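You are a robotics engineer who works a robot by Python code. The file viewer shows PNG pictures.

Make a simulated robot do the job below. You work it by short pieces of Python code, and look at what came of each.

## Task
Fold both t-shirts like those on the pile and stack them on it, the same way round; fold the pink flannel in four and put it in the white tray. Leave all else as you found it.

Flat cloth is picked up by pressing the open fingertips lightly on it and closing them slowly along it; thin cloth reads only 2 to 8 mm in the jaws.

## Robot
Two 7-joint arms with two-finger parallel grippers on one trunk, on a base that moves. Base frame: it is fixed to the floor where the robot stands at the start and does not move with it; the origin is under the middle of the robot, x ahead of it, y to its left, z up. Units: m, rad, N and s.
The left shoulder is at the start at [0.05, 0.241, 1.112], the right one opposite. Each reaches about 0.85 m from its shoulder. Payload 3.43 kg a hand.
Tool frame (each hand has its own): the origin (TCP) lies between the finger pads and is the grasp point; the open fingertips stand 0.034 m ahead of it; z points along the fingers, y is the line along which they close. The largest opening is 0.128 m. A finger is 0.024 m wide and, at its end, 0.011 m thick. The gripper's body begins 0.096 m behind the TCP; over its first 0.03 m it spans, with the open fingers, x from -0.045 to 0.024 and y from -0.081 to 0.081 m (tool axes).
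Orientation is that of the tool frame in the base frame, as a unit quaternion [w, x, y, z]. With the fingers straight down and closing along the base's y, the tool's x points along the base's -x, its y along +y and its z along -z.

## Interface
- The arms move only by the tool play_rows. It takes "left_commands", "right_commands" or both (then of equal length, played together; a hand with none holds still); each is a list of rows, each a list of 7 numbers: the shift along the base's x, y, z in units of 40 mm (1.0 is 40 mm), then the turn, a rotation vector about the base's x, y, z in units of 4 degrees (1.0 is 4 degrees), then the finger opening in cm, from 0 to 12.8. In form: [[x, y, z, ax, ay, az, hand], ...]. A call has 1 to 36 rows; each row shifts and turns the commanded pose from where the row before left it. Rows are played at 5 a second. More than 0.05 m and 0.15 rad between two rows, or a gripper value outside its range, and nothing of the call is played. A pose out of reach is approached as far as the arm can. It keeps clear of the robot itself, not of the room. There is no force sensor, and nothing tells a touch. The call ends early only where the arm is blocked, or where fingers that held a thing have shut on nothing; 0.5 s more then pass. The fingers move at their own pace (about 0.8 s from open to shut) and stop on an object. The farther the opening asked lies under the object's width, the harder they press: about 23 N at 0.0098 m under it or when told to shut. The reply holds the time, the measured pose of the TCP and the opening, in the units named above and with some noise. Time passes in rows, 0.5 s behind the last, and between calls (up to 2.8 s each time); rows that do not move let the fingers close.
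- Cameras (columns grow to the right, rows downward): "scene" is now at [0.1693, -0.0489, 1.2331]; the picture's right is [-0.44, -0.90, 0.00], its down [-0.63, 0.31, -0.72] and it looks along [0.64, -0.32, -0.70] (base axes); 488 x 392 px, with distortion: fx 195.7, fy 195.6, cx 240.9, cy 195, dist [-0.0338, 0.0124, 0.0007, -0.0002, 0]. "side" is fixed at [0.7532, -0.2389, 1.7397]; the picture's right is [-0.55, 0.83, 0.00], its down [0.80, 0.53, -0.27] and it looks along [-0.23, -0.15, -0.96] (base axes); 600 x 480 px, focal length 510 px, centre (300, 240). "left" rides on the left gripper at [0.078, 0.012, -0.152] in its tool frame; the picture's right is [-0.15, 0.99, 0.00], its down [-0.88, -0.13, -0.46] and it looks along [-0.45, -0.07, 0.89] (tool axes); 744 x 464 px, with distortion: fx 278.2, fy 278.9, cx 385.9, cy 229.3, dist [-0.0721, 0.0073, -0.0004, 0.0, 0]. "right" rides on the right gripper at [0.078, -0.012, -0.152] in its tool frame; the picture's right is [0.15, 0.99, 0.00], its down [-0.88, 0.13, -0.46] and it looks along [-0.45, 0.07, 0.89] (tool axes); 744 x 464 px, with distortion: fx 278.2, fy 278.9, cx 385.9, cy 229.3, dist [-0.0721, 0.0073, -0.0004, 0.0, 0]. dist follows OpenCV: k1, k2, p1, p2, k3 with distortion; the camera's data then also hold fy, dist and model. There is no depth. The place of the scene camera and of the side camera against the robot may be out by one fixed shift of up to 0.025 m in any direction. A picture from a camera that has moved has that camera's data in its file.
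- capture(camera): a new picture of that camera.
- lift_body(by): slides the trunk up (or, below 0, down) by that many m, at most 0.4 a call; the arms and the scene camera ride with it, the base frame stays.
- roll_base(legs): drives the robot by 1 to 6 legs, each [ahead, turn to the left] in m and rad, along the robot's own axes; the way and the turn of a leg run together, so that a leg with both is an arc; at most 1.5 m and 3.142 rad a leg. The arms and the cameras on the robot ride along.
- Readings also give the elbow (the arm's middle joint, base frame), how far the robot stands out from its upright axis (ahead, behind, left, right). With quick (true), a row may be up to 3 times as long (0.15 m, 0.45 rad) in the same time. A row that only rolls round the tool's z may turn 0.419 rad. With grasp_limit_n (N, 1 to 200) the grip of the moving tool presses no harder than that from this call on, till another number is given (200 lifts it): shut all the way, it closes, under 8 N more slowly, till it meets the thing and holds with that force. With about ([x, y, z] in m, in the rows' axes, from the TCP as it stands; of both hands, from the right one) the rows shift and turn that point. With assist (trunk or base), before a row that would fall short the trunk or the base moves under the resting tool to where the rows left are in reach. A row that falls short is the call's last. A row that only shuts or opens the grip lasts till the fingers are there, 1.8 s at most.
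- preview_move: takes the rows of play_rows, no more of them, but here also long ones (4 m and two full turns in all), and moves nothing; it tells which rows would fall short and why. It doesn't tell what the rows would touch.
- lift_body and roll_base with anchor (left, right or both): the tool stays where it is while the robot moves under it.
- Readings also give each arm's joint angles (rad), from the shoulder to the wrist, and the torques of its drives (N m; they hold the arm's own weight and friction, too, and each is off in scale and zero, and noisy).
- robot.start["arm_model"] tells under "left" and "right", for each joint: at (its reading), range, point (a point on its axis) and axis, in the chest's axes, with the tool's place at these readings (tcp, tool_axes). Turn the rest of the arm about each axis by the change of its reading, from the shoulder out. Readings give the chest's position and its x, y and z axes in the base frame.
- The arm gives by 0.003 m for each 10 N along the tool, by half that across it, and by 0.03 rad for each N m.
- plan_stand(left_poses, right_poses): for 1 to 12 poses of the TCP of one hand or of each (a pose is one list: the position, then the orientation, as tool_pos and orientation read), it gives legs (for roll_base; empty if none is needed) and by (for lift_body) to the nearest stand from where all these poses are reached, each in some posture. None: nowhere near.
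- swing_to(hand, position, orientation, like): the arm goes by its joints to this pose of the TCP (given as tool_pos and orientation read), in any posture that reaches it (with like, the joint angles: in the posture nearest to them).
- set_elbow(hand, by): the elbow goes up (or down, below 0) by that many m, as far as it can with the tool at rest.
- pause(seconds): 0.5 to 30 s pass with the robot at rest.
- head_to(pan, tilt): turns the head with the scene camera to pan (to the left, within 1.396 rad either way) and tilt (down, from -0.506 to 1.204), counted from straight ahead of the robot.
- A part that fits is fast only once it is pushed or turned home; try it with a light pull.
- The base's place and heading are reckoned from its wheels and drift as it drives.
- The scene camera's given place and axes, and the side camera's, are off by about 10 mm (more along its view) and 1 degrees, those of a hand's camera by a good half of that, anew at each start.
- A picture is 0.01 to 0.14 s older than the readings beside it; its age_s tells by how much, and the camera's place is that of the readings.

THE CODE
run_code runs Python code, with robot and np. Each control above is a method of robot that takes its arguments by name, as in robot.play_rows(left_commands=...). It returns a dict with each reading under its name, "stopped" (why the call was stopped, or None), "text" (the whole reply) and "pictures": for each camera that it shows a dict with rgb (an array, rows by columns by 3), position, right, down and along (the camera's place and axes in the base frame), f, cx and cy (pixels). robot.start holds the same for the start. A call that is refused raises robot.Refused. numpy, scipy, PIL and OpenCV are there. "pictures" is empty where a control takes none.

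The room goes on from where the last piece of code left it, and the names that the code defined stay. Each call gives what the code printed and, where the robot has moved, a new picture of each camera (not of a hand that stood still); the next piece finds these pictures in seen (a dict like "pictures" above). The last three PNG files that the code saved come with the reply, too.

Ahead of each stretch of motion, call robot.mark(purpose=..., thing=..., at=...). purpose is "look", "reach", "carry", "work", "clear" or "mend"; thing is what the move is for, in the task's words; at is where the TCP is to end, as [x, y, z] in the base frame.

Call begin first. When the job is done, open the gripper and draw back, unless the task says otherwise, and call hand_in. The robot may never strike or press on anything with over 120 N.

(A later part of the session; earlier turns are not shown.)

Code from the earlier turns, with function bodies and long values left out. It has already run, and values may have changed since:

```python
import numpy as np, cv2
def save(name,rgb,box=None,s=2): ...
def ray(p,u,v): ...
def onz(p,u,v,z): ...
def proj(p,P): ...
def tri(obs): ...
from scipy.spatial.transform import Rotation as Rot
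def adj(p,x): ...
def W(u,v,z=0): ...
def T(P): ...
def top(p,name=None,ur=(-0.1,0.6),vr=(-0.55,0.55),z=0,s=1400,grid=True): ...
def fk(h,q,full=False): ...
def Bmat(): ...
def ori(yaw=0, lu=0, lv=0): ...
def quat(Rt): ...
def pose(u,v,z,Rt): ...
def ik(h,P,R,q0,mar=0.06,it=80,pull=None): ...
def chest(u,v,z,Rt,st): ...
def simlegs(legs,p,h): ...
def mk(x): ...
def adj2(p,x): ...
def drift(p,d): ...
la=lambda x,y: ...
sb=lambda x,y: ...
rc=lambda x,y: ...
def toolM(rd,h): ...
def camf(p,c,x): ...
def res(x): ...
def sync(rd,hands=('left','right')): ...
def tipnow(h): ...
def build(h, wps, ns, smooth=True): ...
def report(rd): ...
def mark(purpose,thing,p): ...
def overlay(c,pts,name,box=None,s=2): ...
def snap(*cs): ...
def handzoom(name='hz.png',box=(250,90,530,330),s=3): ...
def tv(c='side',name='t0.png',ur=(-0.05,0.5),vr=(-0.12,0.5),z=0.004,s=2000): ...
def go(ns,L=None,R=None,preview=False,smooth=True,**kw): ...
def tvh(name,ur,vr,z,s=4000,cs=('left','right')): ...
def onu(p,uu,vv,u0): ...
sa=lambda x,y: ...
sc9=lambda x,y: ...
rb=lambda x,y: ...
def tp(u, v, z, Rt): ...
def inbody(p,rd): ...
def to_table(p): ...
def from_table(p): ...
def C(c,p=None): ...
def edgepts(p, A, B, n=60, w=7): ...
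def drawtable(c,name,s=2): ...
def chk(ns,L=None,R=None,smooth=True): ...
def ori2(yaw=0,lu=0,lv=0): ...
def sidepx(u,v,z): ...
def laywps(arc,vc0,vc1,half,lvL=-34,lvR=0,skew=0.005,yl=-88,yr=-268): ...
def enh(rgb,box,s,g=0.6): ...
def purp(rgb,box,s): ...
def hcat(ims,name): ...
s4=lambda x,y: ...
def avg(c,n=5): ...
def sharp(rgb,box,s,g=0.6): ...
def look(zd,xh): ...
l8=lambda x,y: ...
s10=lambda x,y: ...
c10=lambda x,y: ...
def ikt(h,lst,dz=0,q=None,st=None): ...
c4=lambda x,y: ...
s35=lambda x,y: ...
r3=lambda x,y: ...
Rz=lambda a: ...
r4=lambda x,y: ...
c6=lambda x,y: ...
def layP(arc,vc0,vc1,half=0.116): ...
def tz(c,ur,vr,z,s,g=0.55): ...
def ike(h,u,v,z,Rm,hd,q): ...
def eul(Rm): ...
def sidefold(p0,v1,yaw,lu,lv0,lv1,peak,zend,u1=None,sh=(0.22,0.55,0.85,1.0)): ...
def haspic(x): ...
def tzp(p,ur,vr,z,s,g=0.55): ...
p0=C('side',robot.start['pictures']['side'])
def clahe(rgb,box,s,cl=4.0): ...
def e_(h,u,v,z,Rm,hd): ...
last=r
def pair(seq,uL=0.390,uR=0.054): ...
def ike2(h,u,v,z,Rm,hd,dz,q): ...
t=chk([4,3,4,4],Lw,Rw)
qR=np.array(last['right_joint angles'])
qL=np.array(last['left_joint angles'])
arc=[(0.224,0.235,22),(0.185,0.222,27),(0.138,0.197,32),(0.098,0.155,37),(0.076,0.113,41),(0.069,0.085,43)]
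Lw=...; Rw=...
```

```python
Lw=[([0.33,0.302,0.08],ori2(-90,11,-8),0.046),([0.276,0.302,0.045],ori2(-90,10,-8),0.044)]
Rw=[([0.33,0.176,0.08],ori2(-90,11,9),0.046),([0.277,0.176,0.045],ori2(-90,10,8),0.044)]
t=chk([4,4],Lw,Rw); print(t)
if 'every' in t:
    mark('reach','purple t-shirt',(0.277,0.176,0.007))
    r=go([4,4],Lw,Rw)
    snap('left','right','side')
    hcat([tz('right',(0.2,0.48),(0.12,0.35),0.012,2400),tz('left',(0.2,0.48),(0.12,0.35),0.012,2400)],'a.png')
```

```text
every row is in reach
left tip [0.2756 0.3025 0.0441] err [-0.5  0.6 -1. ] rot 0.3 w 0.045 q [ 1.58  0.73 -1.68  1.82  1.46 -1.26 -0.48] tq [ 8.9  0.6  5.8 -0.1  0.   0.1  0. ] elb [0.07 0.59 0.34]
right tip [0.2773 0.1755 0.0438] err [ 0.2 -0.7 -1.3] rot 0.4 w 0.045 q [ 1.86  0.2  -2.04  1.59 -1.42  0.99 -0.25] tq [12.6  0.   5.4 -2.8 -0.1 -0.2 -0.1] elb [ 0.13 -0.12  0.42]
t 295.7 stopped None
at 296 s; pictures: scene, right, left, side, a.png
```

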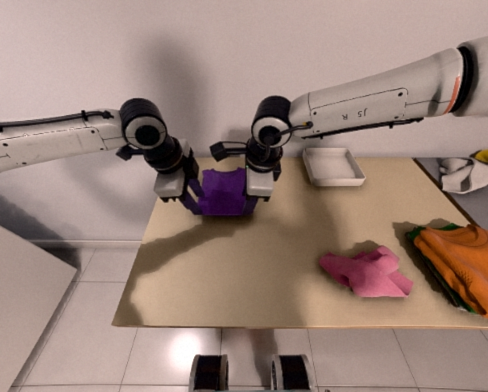

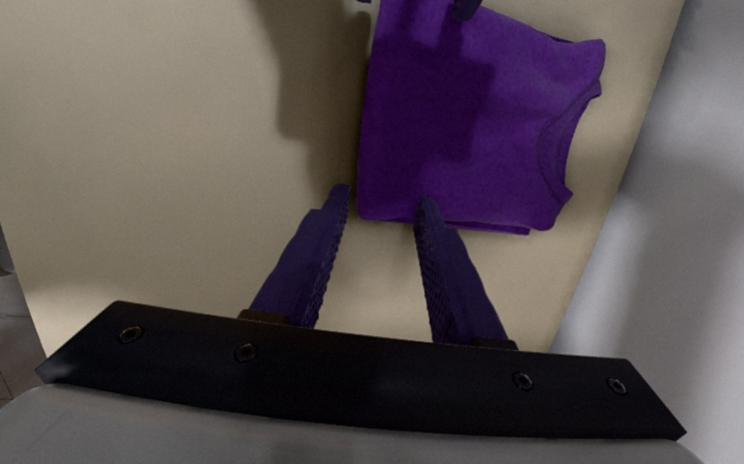

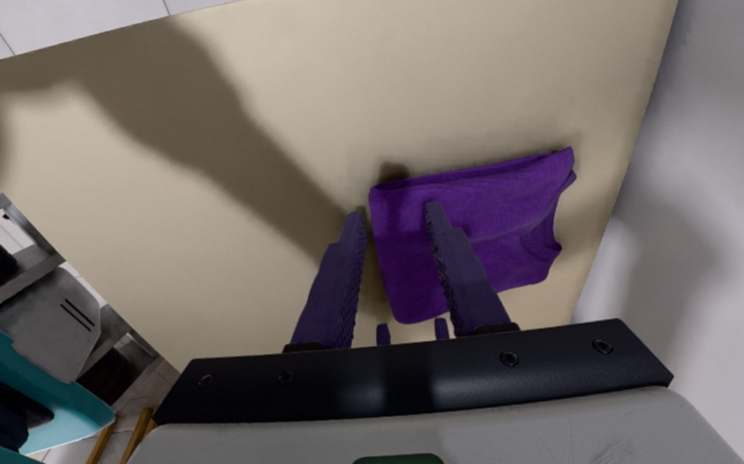

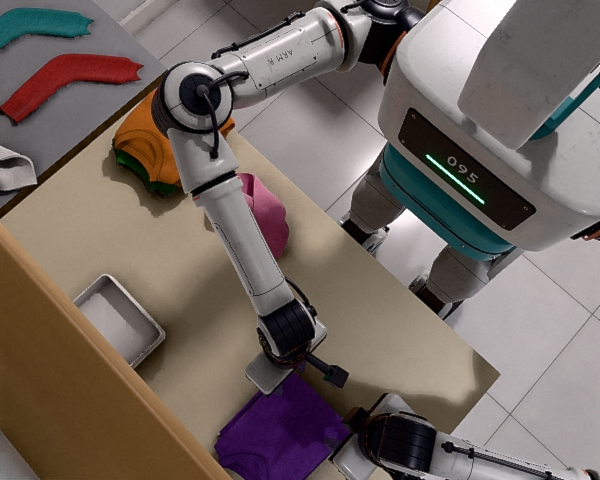

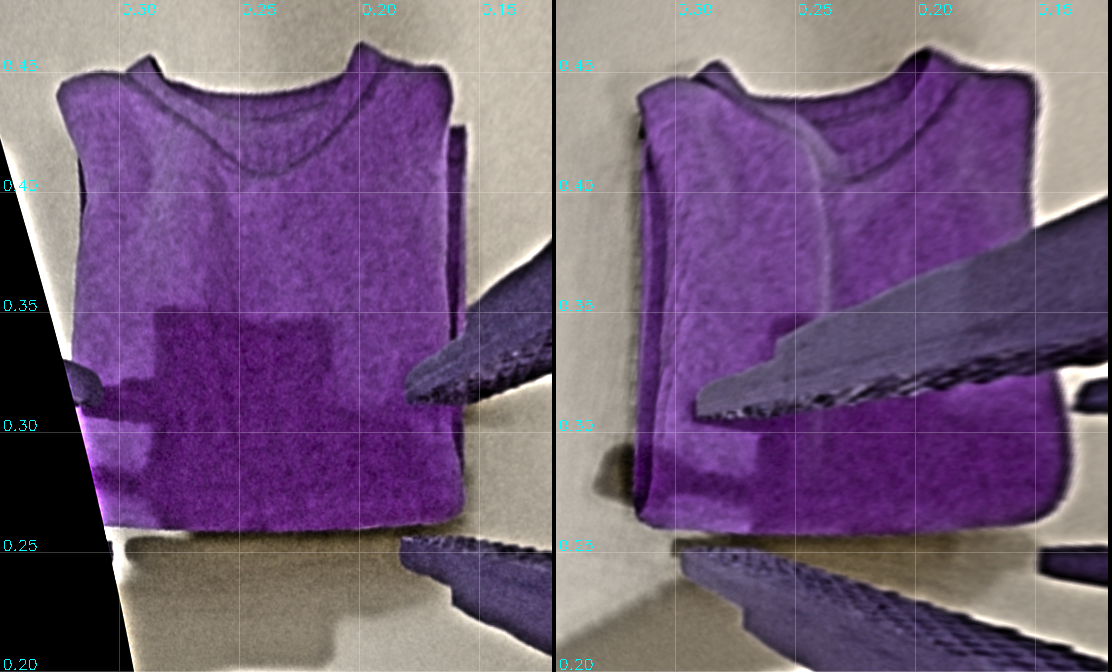

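```python
Lw=[([0.276,0.301,0.018],ori2(-90,10,-7),0.045),([0.276,0.301,0.0075],None,0.045),([0.292,0.301,0.0085],ori2(-90,6,-7),0.013),([0.294,0.301,0.010],None,0.0)]
Rw=[([0.278,0.175,0.018],ori2(-90,10,8),0.045),([0.278,0.175,0.0075],None,0.045),([0.294,0.175,0.0085],ori2(-90,6,8),0.013),([0.296,0.175,0.010],None,0.0)]
r=go([3,3,7,3],Lw,Rw,smooth=False)
avg('left',3);avg('right',3)
hcat([sharp(seen['left']['rgb'],(320,150,470,270),5),sharp(seen['right']['rgb'],(310,130,460,250),5)],'a.png')
```

```text
left tip [0.2943 0.3003 0.0115] err [ 0.2 -0.5  1.4] rot 0.3 w 0.0084 q [ 1.53  0.64 -1.7   1.63  1.51 -1.25 -0.58] tq [ 8.1  1.8  3.1  0.1 -0.4 -0.4  0.1] elb [0.09 0.57 0.32]
right tip [0.2965 0.1755 0.0117] err [0.3 0.4 1.7] rot 0.2 w 0.0077 q [ 1.75  0.16 -2.02  1.4  -1.35  1.02 -0.41] tq [11.2 -0.3  4.4 -2.2 -0.1 -0.  -0.1] elb [ 0.14 -0.11  0.38]
t 300.9 stopped None
at 301 s; pictures: scene, right, left, side, a.png
```

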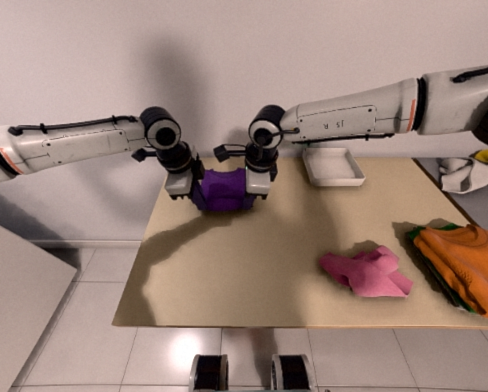

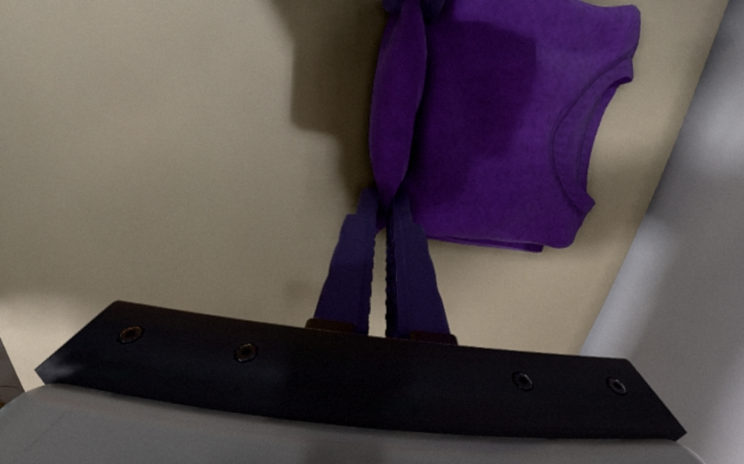

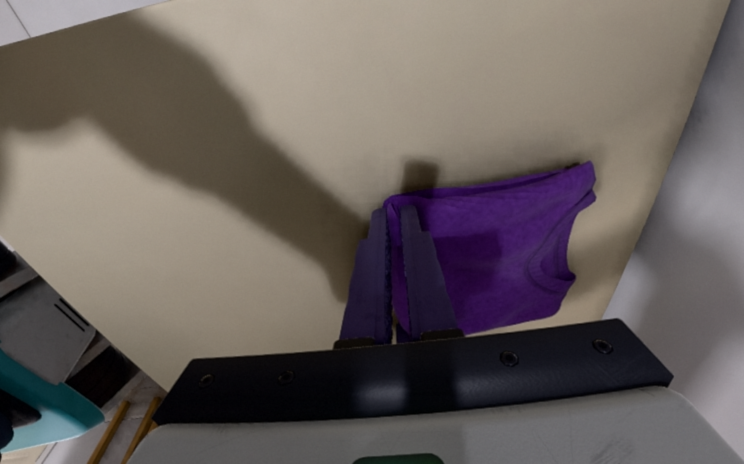

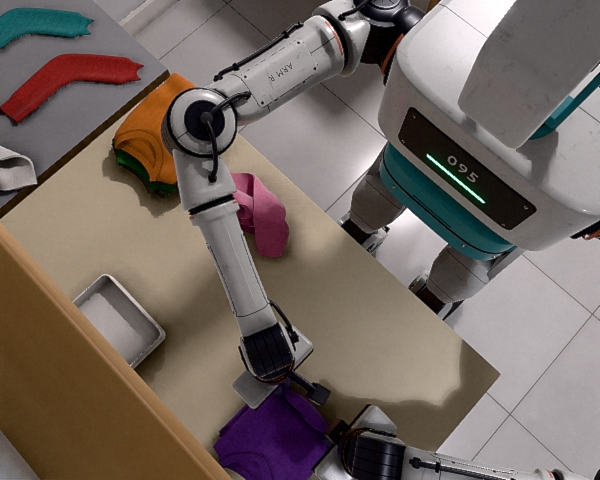

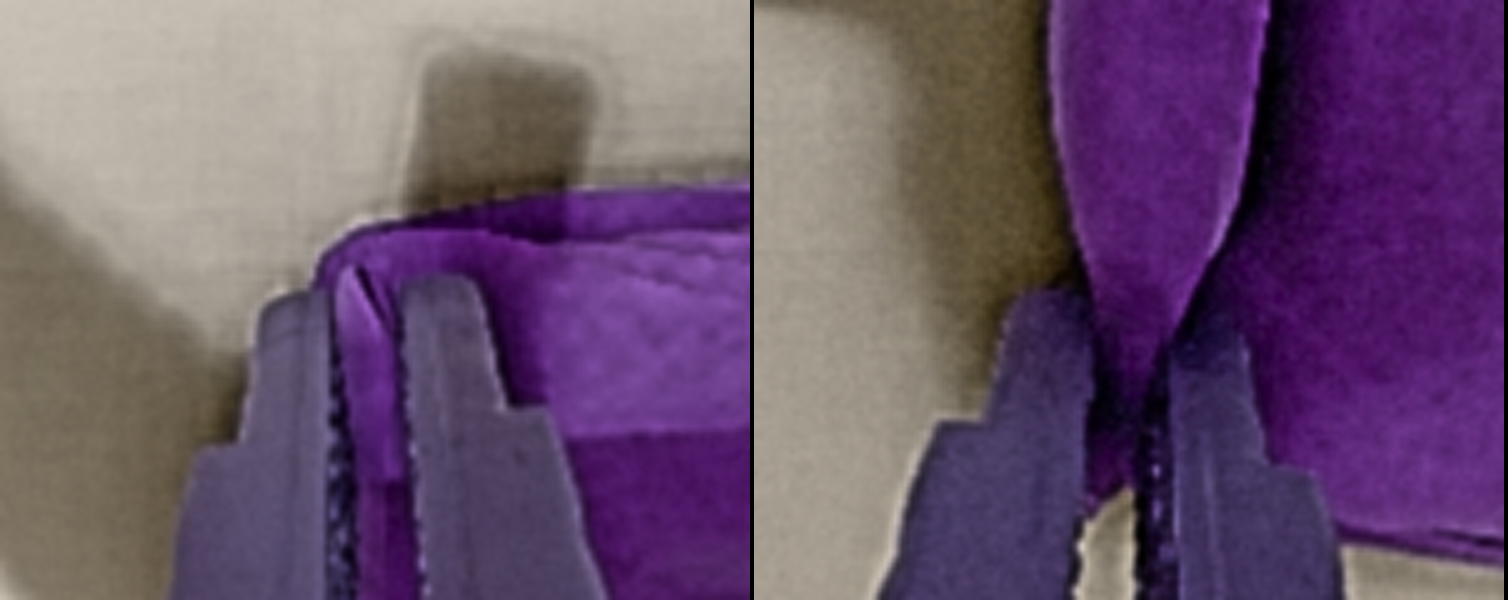

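```python
bc=T(last['chest position'])[:2]
def rotw(ws,deg):
    c,s=np.cos(np.radians(deg)),np.sin(np.radians(deg)); M=np.array([[c,-s],[s,c]]); out=[]
    Rr=Rot.from_euler('z',deg,degrees=True).as_matrix()
    for w in ws:
        p=np.array(w[0],float); q=bc+M@(p[:2]-bc); out.append(([q[0],q[1],p[2]],Rr@w[1])+tuple(w[2:]))
    return out
arc=[(0.222,0.265,22),(0.222,0.228,22),(0.185,0.218,27),(0.138,0.195,32),(0.098,0.155,37),(0.076,0.113,41),(0.069,0.087,43)]
for lvL,lvR in ((-36,0),(-36,-8),(-30,-6),(-40,-12)):
    Lw,Rw=laywps(arc,-0.318,-0.322,0.063,lvL=lvL,lvR=lvR,yr=-88)
    L1=[([0.305,0.297,0.08],ori2(-88,7,-9)),([0.345,0.262,0.18],ori2(-76,14,-15))]+rotw(Lw,42)
    R1=[([0.309,0.171,0.08],ori2(-88,6,8)),([0.378,0.140,0.18],ori2(-76,11,9))]+rotw(Rw,42)
    print(lvL,lvR,chk([3,4,7,2,2,2,2,2,2],L1,R1))
print(L1[2][0],R1[2][0])
```

```text
-36 0 every row is in reach
-36 -8 every row is in reach
-30 -6 every row is in reach
-40 -12 every row is in reach
[np.float64(0.3834969130959914), np.float64(0.1471540684379736), np.float64(0.265)] [np.float64(0.4715230936245945), np.float64(0.05686347345961616), np.float64(0.265)]
at 301 s; pictures: scene, side
```

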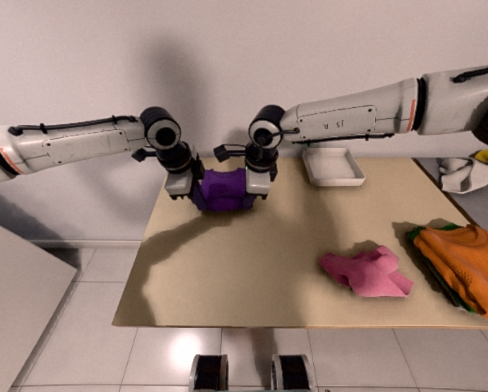

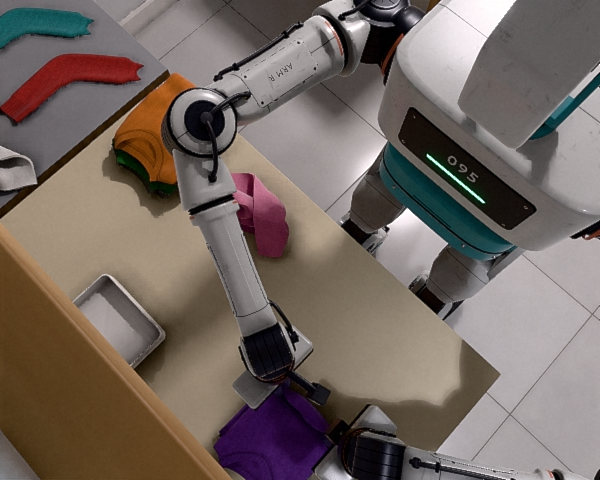

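```python
arc=[(0.195,0.27,20),(0.222,0.232,22),(0.185,0.218,27),(0.138,0.195,32),(0.098,0.155,37),(0.076,0.113,41),(0.069,0.087,43)]
best=None
for lvL,lvR in ((-36,0),(-30,0),(-26,0),(-22,0),(-18,0)):
    Lw,Rw=laywps(arc,-0.318,-0.322,0.063,lvL=lvL,lvR=lvR,yr=-88)
    L1=[([0.305,0.297,0.08],ori2(-88,7,-9)),([0.338,0.255,0.18],ori2(-74,13,-12))]+rotw(Lw,42)
    R1=[([0.309,0.171,0.08],ori2(-88,6,8)),([0.374,0.134,0.18],ori2(-74,11,10))]+rotw(Rw,42)
    t=chk([3,4,7,2,2,2,2,2,2],L1,R1); print(lvL,lvR,t)
    if 'every' in t: best=(lvL,lvR,L1,R1)
    else: break
lvL,lvR,L1,R1=best
mark('carry','purple t-shirt',(0.069,-0.385,0.087))
r=go([4,5,7],L1[:3],R1[:3])
```

```text
-36 0 every row is in reach
-30 0 every row is in reach
-26 0 every row is in reach
-22 0 every row is in reach
-18 0 left hand would fall short: row 26 (row 26: the arm would meet the robot's body; short by 0.012 m and 0.017 rad; no clear posture reaches the last pose from here; it does with the tool turned by [-0.087, 0.244, -0.07] rad about the base axes; with assist the r
left tip [0.3633 0.1294 0.2689] err [-0.2  0.5 -1.1] rot 0.3 w 0.0074 q [ 1.98  0.12 -1.58  1.32  1.5  -1.45  0.34] tq [ 9.6  2.7  5.4 -1.8 -0.7  0.   0.1] elb [0.11 0.42 0.46]
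right tip [0.4514 0.0389 0.2692] err [ 0.1  0.2 -0.7] rot 0.4 w 0.0071 q [ 1.95  0.24 -1.73  0.68 -1.2   1.48 -1.88] tq [15.7 -0.4  3.3 -1.8 -0.1 -0.5 -0.1] elb [ 0.12 -0.13  0.45]
t 304.8 stopped None
at 305 s; pictures: scene, right, left, side
```

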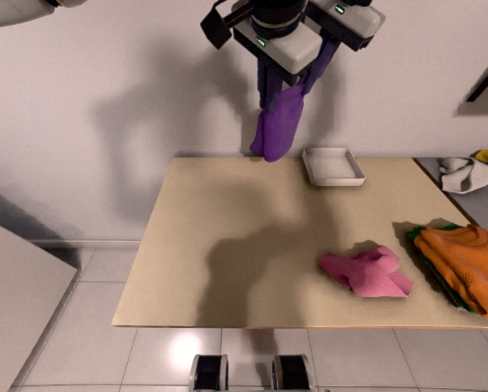

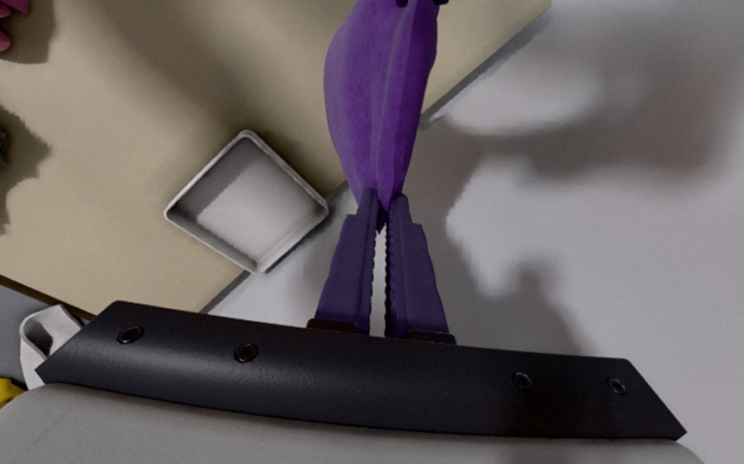

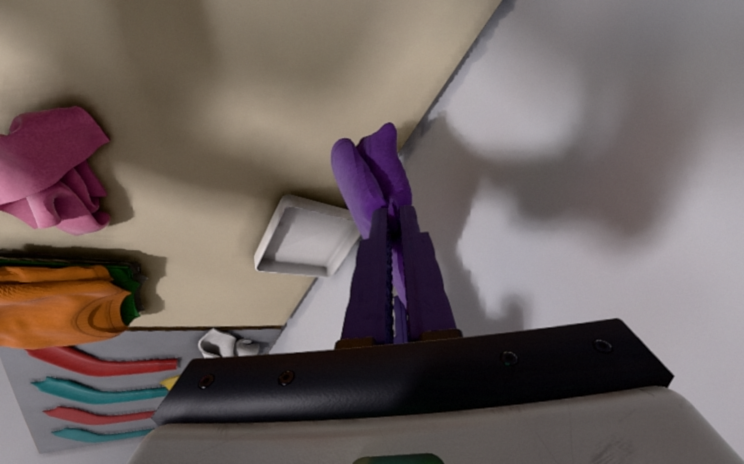

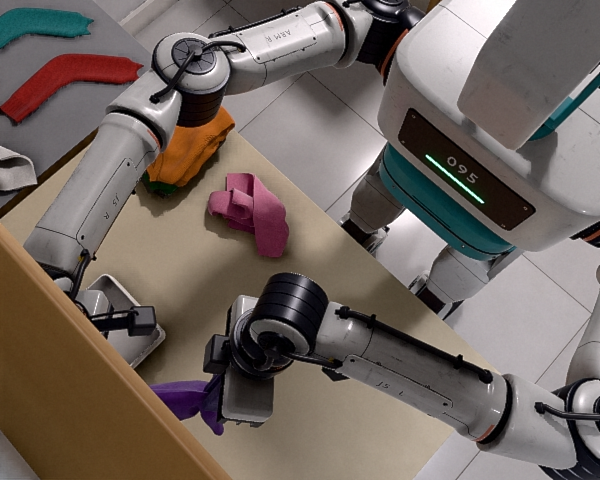

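```python
r=robot.roll_base(legs=[[0,-0.733]]); last=r; sync(r); print(r['stopped'],r['robot x, y, heading'])
print(tipnow('left')[0],tipnow('right')[0],eul(tipnow('left')[1]),eul(tipnow('right')[1]),r['left_width'],r['right_width'])
snap('left','right','side','scene')
hcat([tz('right',(-0.04,0.3),(-0.47,-0.17),0.06,1700),tz('left',(-0.04,0.3),(-0.47,-0.17),0.06,1700),tz('scene',(-0.04,0.3),(-0.47,-0.17),0.06,1700)],'a.png')
```

```text
None [0.2759, -0.1766, -0.921]
[ 0.19283951 -0.25435625  0.26821684] [ 0.19815378 -0.3805417   0.26880471] (np.float64(-87.9), np.float64(20.0), np.float64(-22.2)) (np.float64(-88.0), np.float64(19.8), np.float64(0.1)) 0.0074 0.0068
at 309 s; pictures: scene, right, left, side, a.png
```

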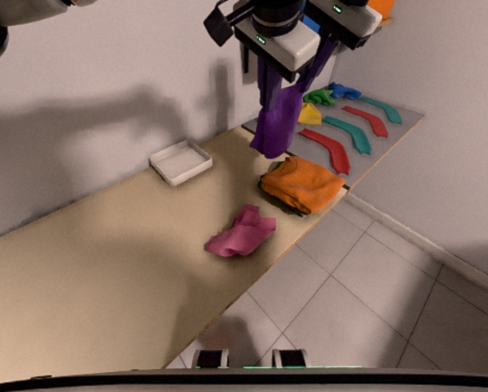

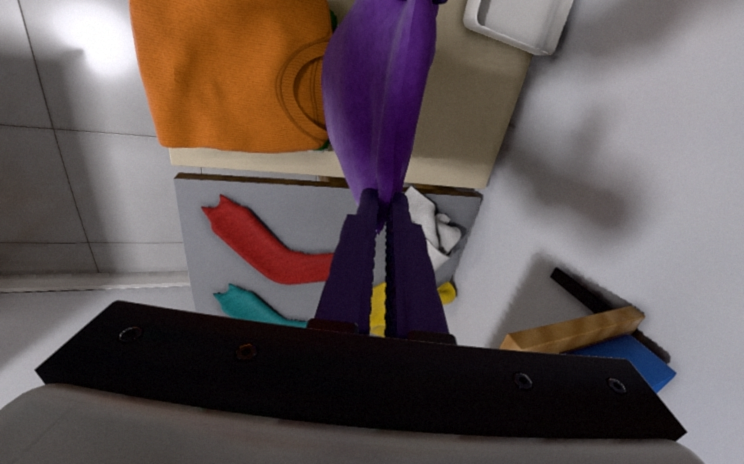

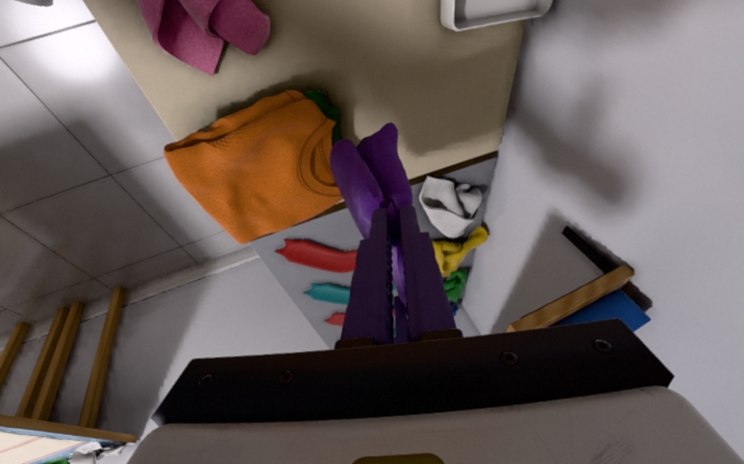

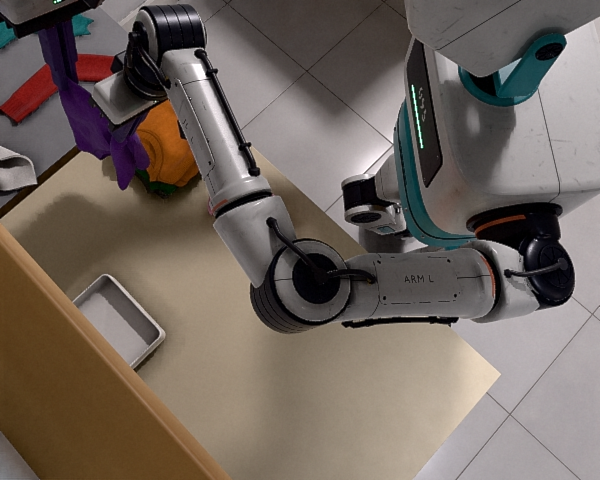

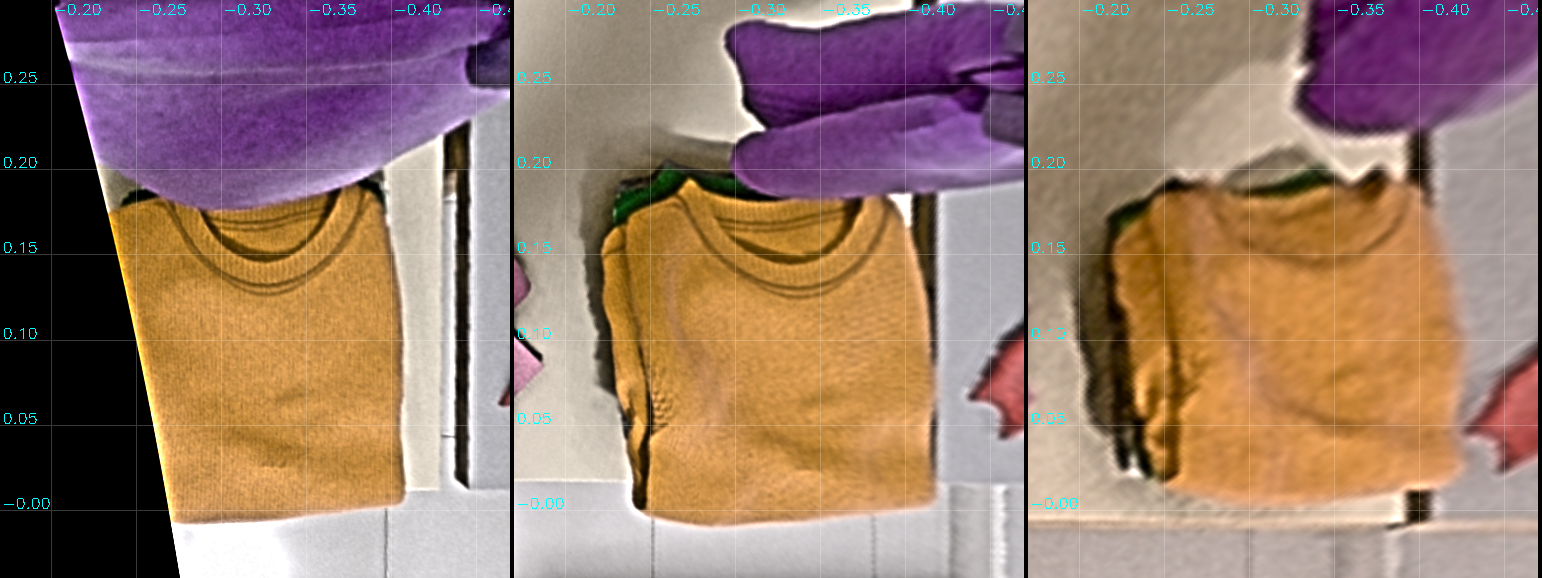

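```python
for c in ['scene','side','left']: avg(c,4)
hcat([sharp(seen['left']['rgb'],(310,100,430,220),5),sharp(seen['side']['rgb'],(70,100,190,220),5),sharp(seen['scene']['rgb'],(230,100,330,220),5)],'a.png')
for nm,obs in (('shoulder',[('left',390,124),('side',123,189)]),('hem',[('left',341,139),('side',148,165)])):
    X,e=tri([(C(c),u,v) for c,u,v in obs]); print(nm,T(X).round(3),e)
```

```text
shoulder [ 0.252 -0.269  0.105] [0.0034, 0.0034]
hem [ 0.19  -0.268  0.111] [0.002, 0.002]
at 309 s; pictures: a.png
```

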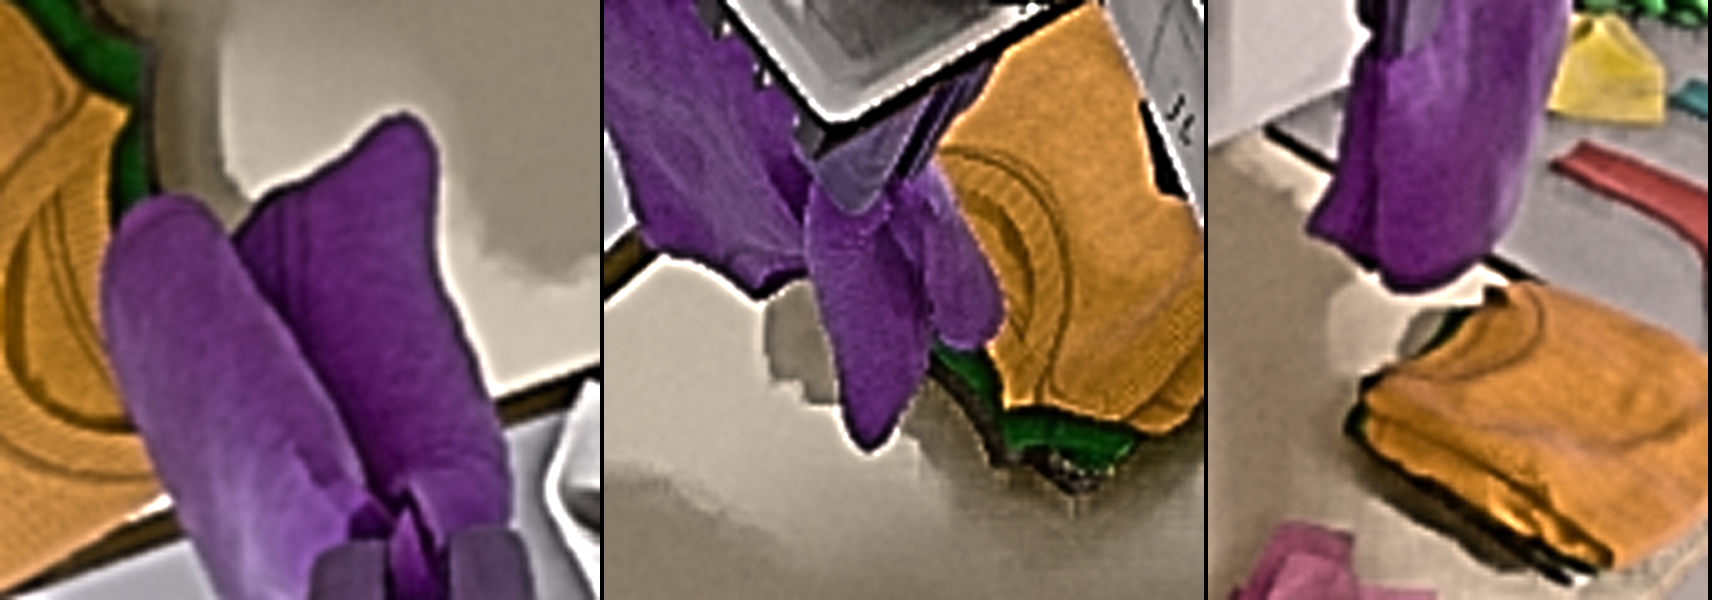

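```python
arc=[(0.214,0.238,22),(0.196,0.213,25),(0.152,0.190,30),(0.108,0.158,35),(0.078,0.120,40)]
Lw,Rw=laywps(arc,-0.309,-0.318,0.063,lvL=-23,lvR=0,yr=-88)
t=chk([3,2,3,3,3],Lw,Rw); print(t)
if 'every' in t:
    r=go([3,2,3,3,3],Lw,Rw)
    snap('left','right','side','scene')
    hcat([tz('right',(-0.04,0.3),(-0.47,-0.17),0.075,1700),tz('left',(-0.04,0.3),(-0.47,-0.17),0.075,1700),tz('side',(-0.04,0.3),(-0.47,-0.17),0.075,1700)],'a.png')
```

```text
every row is in reach
left tip [ 0.0755 -0.2549  0.1203] err [0.1 0.2 0.2] rot 0.3 w 0.0074 q [ 1.84 -0.26 -1.87  1.57  1.1  -1.53  0.94] tq [ 8.2  3.   4.9 -1.6 -0.8 -0.7  0. ] elb [0.12 0.04 0.41]
right tip [ 0.0803 -0.3807  0.1206] err [-0.2  0.2  0.6] rot 0.2 w 0.0068 q [ 1.74  1.05 -1.82  1.79 -1.5   0.76 -1.62] tq [10.3 -2.   6.6 -1.5 -0.  -0.7 -0.1] elb [-0.39 -0.36  0.36]
t 312.5 stopped None
at 315 s; pictures: scene, right, left, side, a.png
```

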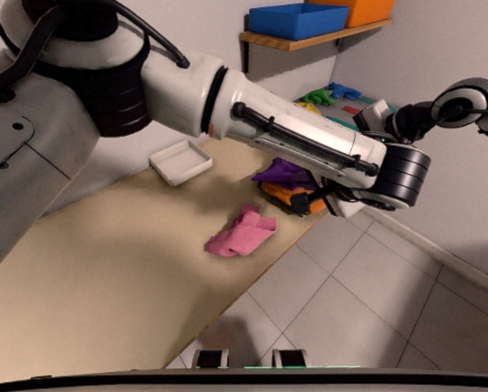

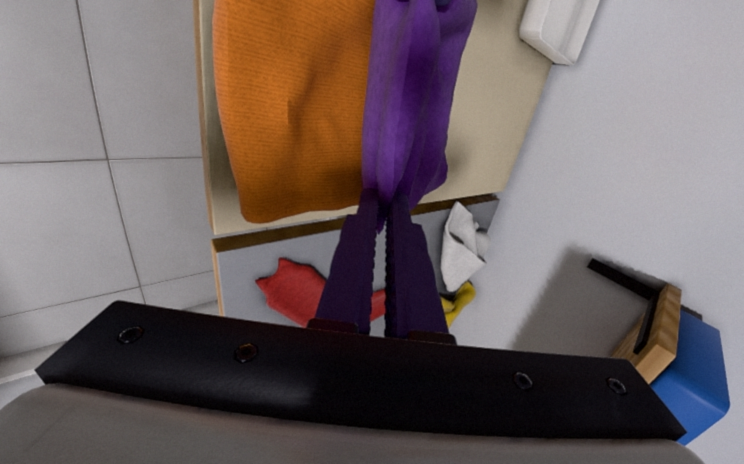

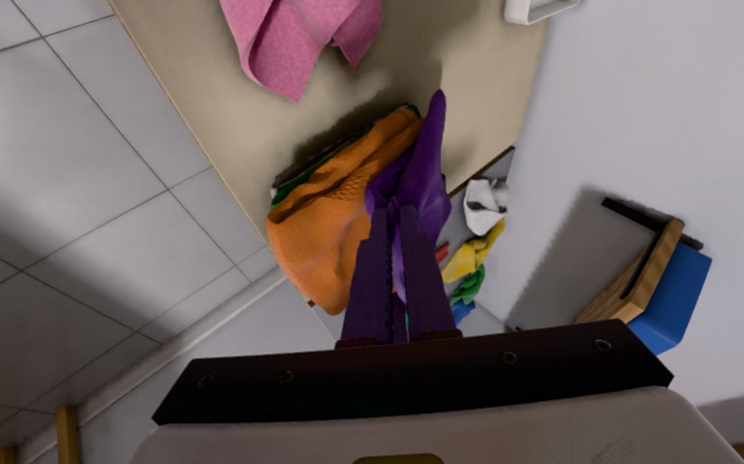

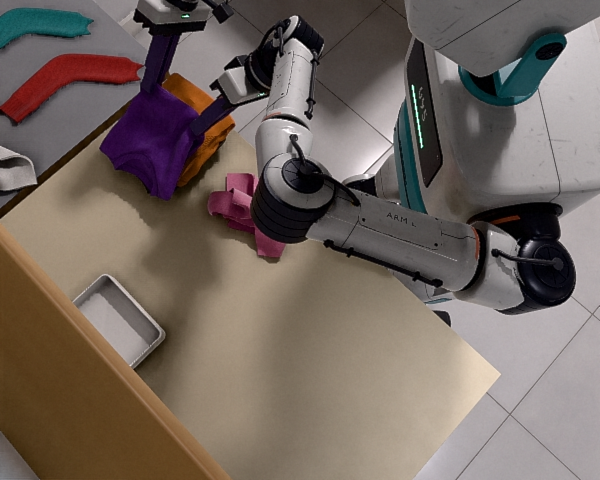

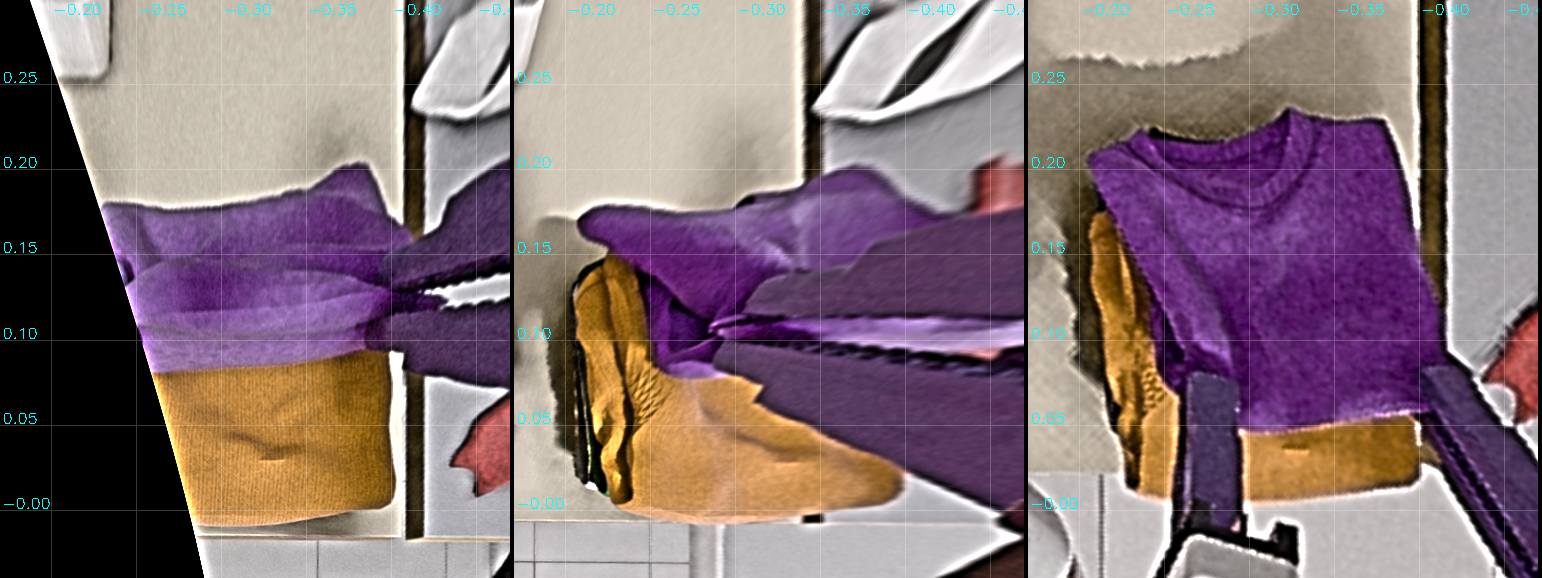

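```python
for c in ['scene','side','left','right']: avg(c,5)
hcat([sharp(seen['left']['rgb'],(330,70,470,250),5),sharp(seen['side']['rgb'],(90,65,230,215),6)],'a.png')
hcat([sharp(seen['scene']['rgb'],(235,140,345,225),7),sharp(seen['right']['rgb'],(300,0,500,240),3)],'b.png')
X,e=tri([(C('left'),441,90),(C('side'),167,199)]); print(T(X).round(3),e)
X,e=tri([(C('right'),446,178),(C('side'),100,149)]); print(T(X).round(3),e)
```

```text
[ 0.205 -0.224  0.048] [0.0032, 0.0032]
[ 0.229 -0.388  0.058] [0.0008, 0.0008]
at 315 s; pictures: a.png, b.png
```

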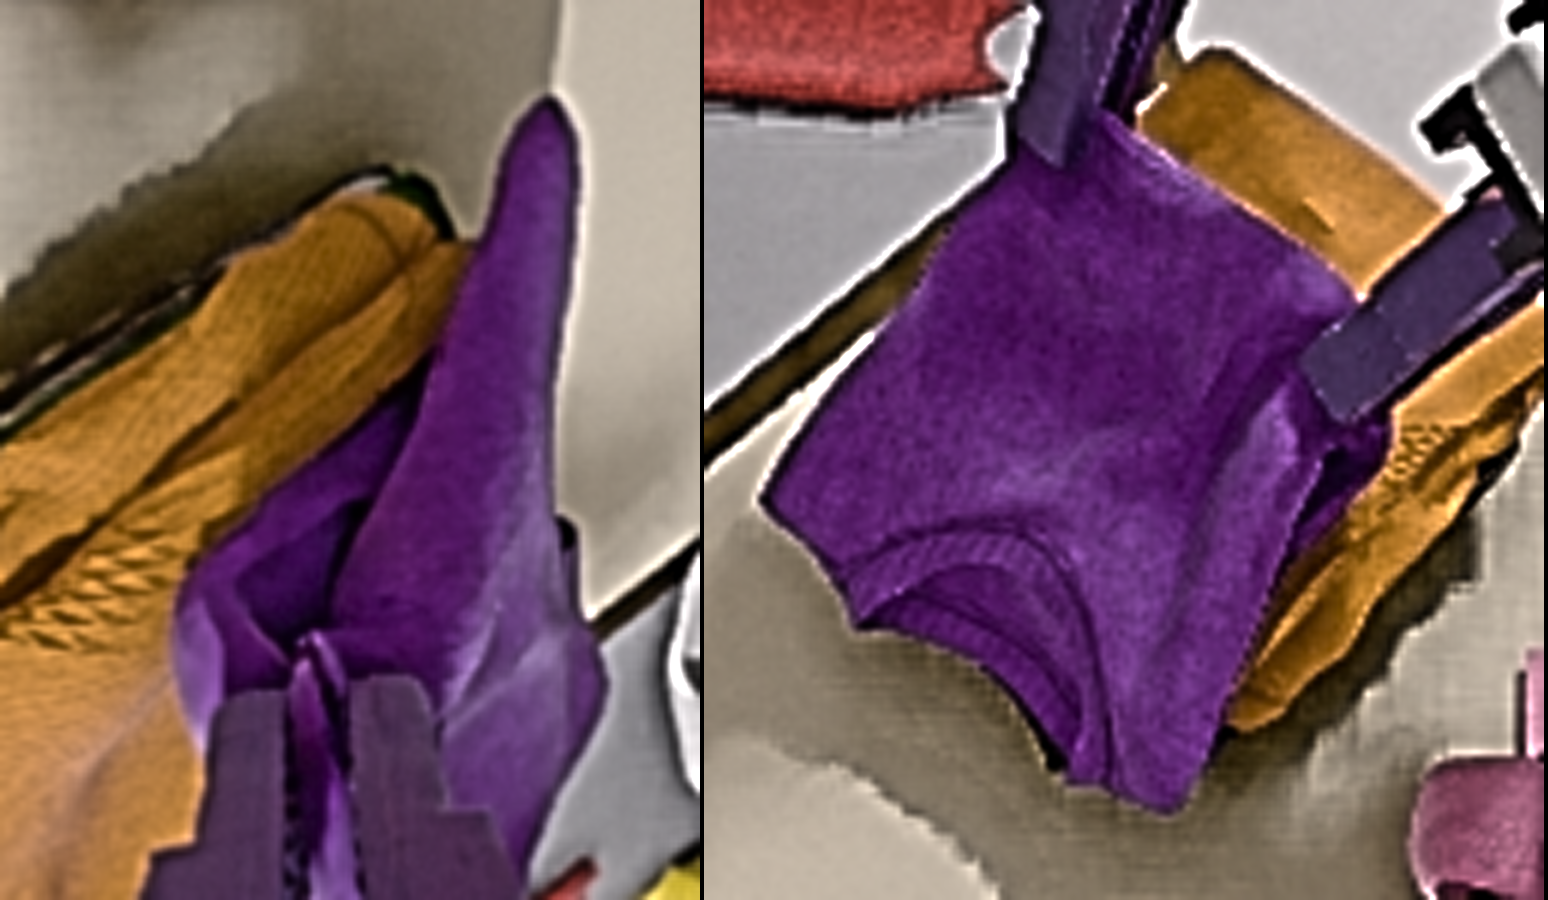

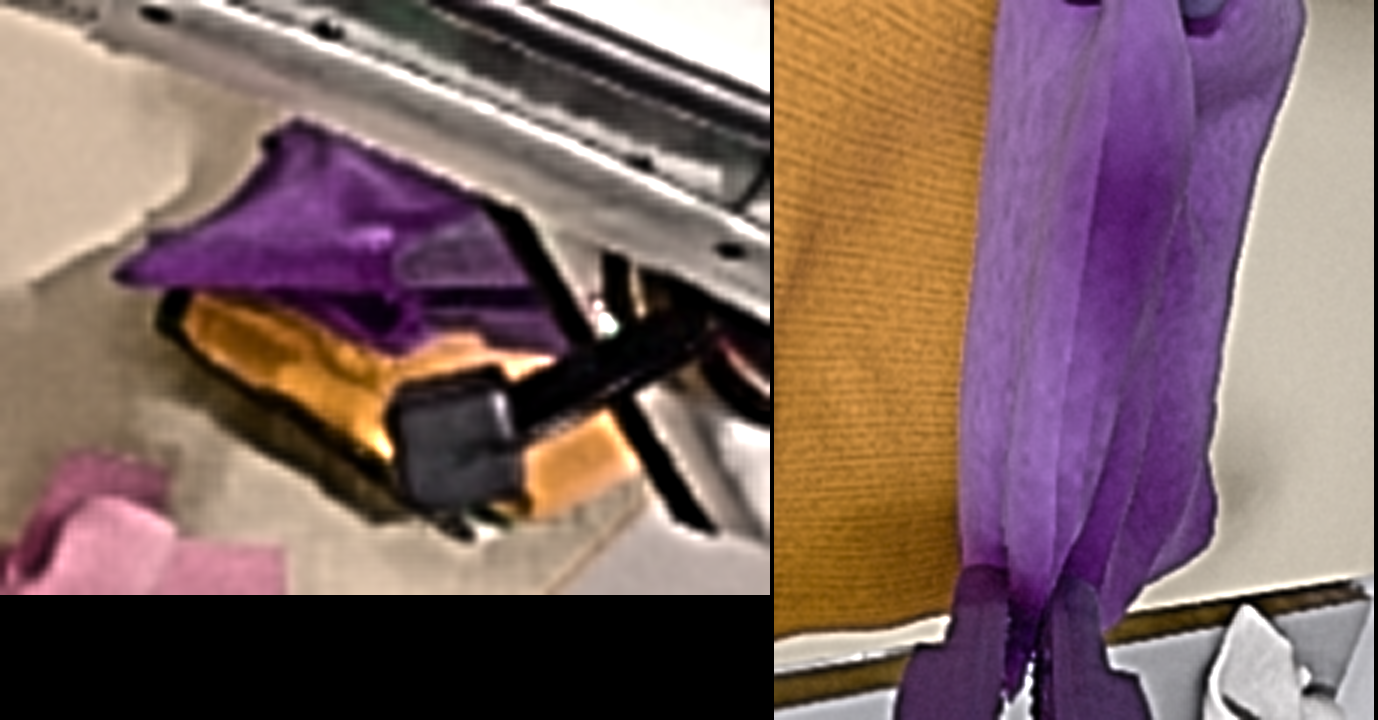

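```python
Lw,Rw=laywps([(0.062,0.100,42),(0.056,0.088,43)],-0.319,-0.320,0.064,lvL=-24,lvR=0,skew=0.0,yr=-88)
def back(w,d,g,dz=0):
    return (list(np.array(w[0])-d*w[1][:,2]+[0,0,dz]),w[1],g)
for w in (Lw,Rw):
    e=w[1]; w+= [back(e,0.003,0.032,0.001),([e[0][0]-0.035,e[0][1]+(0.008 if w is Lw else 0),0.103],e[1],0.04),([e[0][0]-0.055,e[0][1]+(0.02 if w is Lw else 0),0.15],e[1],0.04)]
t=chk([2,2,3,4,3],Lw,Rw); print(t)
if 'every' in t:
    r=go([2,2],Lw[:2],Rw[:2])
    mark('clear','purple t-shirt',(0.0,-0.384,0.15))
    r=go([3,4,3],Lw[2:],Rw[2:])
    snap('left','right','side','scene')
    hcat([tz('right',(-0.04,0.3),(-0.47,-0.17),0.085,1700),tz('left',(-0.04,0.3),(-0.47,-0.17),0.085,1700),tz('side',(-0.04,0.3),(-0.47,-0.17),0.085,1700)],'a.png')
```

```text
left hand would fall short: row 10, 11, 12, 13, 14 (row 10: the arm would meet the robot's body; short by 0.011 m and 0.0 rad; no clear posture reaches the last pose from here; it does with the tool turned by [0.105, 0.227, -0.087] rad about the base axes; wit
at 315 s; pictures: scene, side
```

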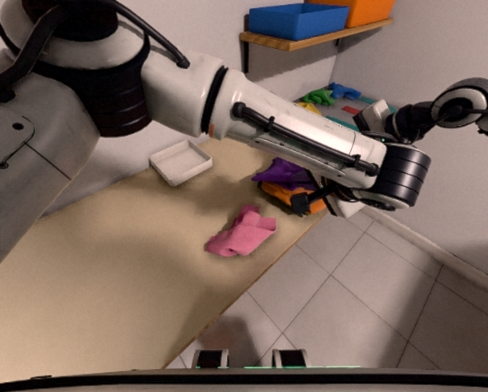

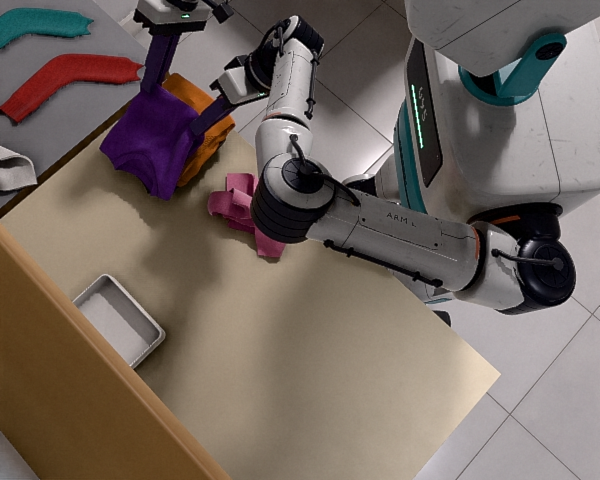

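```python
Lw,Rw=laywps([(0.062,0.100,42),(0.056,0.088,43)],-0.319,-0.320,0.064,lvL=-24,lvR=0,skew=0.0,yr=-88)
e=Lw[1]; Lw+=[back(e,0.003,0.032,0.001),([0.028,-0.226,0.102],ori2(-88,41,-29),0.04),([0.015,-0.195,0.15],ori2(-88,34,-30),0.04)]
e=Rw[1]; Rw+=[back(e,0.003,0.032,0.001),([0.020,-0.388,0.103],e[1],0.04),([0.0,-0.388,0.15],ori2(-88,36,0),0.04)]
t=chk([2,2,3,4,3],Lw,Rw); print(t)
if 'every' in t:
    mark('carry','purple t-shirt',(0.056,-0.384,0.088))
    r=go([2,2],Lw[:2],Rw[:2])
    mark('clear','purple t-shirt',(0.0,-0.388,0.15))
    r=go([3,4,3],Lw[2:],Rw[2:])
    snap('left','right','side','scene')
    hcat([tz('right',(-0.04,0.3),(-0.47,-0.17),0.085,1700),tz('left',(-0.04,0.3),(-0.47,-0.17),0.085,1700),tz('side',(-0.04,0.3),(-0.47,-0.17),0.085,1700)],'a.png')
```

```text
every row is in reach
left tip [ 0.0559 -0.2559  0.088 ] err [-0.1  0.1 -0. ] rot 0.2 w 0.0074 q [ 1.62 -0.3  -1.82  1.54  0.87 -1.68  0.92] tq [ 7.7  1.2  4.7 -0.8 -0.9 -0.9  0. ] elb [0.12 0.03 0.35]
right tip [ 0.0556 -0.3837  0.0875] err [-0.4  0.2 -0.5] rot 0.2 w 0.0068 q [ 1.66  1.16 -1.84  1.85 -1.55  0.63 -1.67] tq [10.3 -1.5  6.2 -0.6 -0.1 -0.8 -0. ] elb [-0.42 -0.35  0.34]
t 317.0 stopped None
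left tip [ 0.0153 -0.1946  0.1504] err [0.3 0.5 0.3] rot 0.3 w 0.0403 q [ 1.71 -0.14 -1.63  1.95  0.97 -1.77  1.07] tq [ 6.8  1.5  5.  -0.8 -0.9 -0.7  0.1] elb [0.16 0.06 0.38]
right tip [-0.0006 -0.3877  0.1499] err [-0.6  0.4 -0.1] rot 0.2 w 0.0384 q [ 1.81  1.27 -1.75  1.92 -1.43  0.97 -1.7 ] tq [ 8.5 -3.   6.2 -1.3  0.1 -0.7 -0.2] elb [-0.46 -0.34  0.36]
t 320.2 stopped None
at 320 s; pictures: scene, right, left, side, a.png
```

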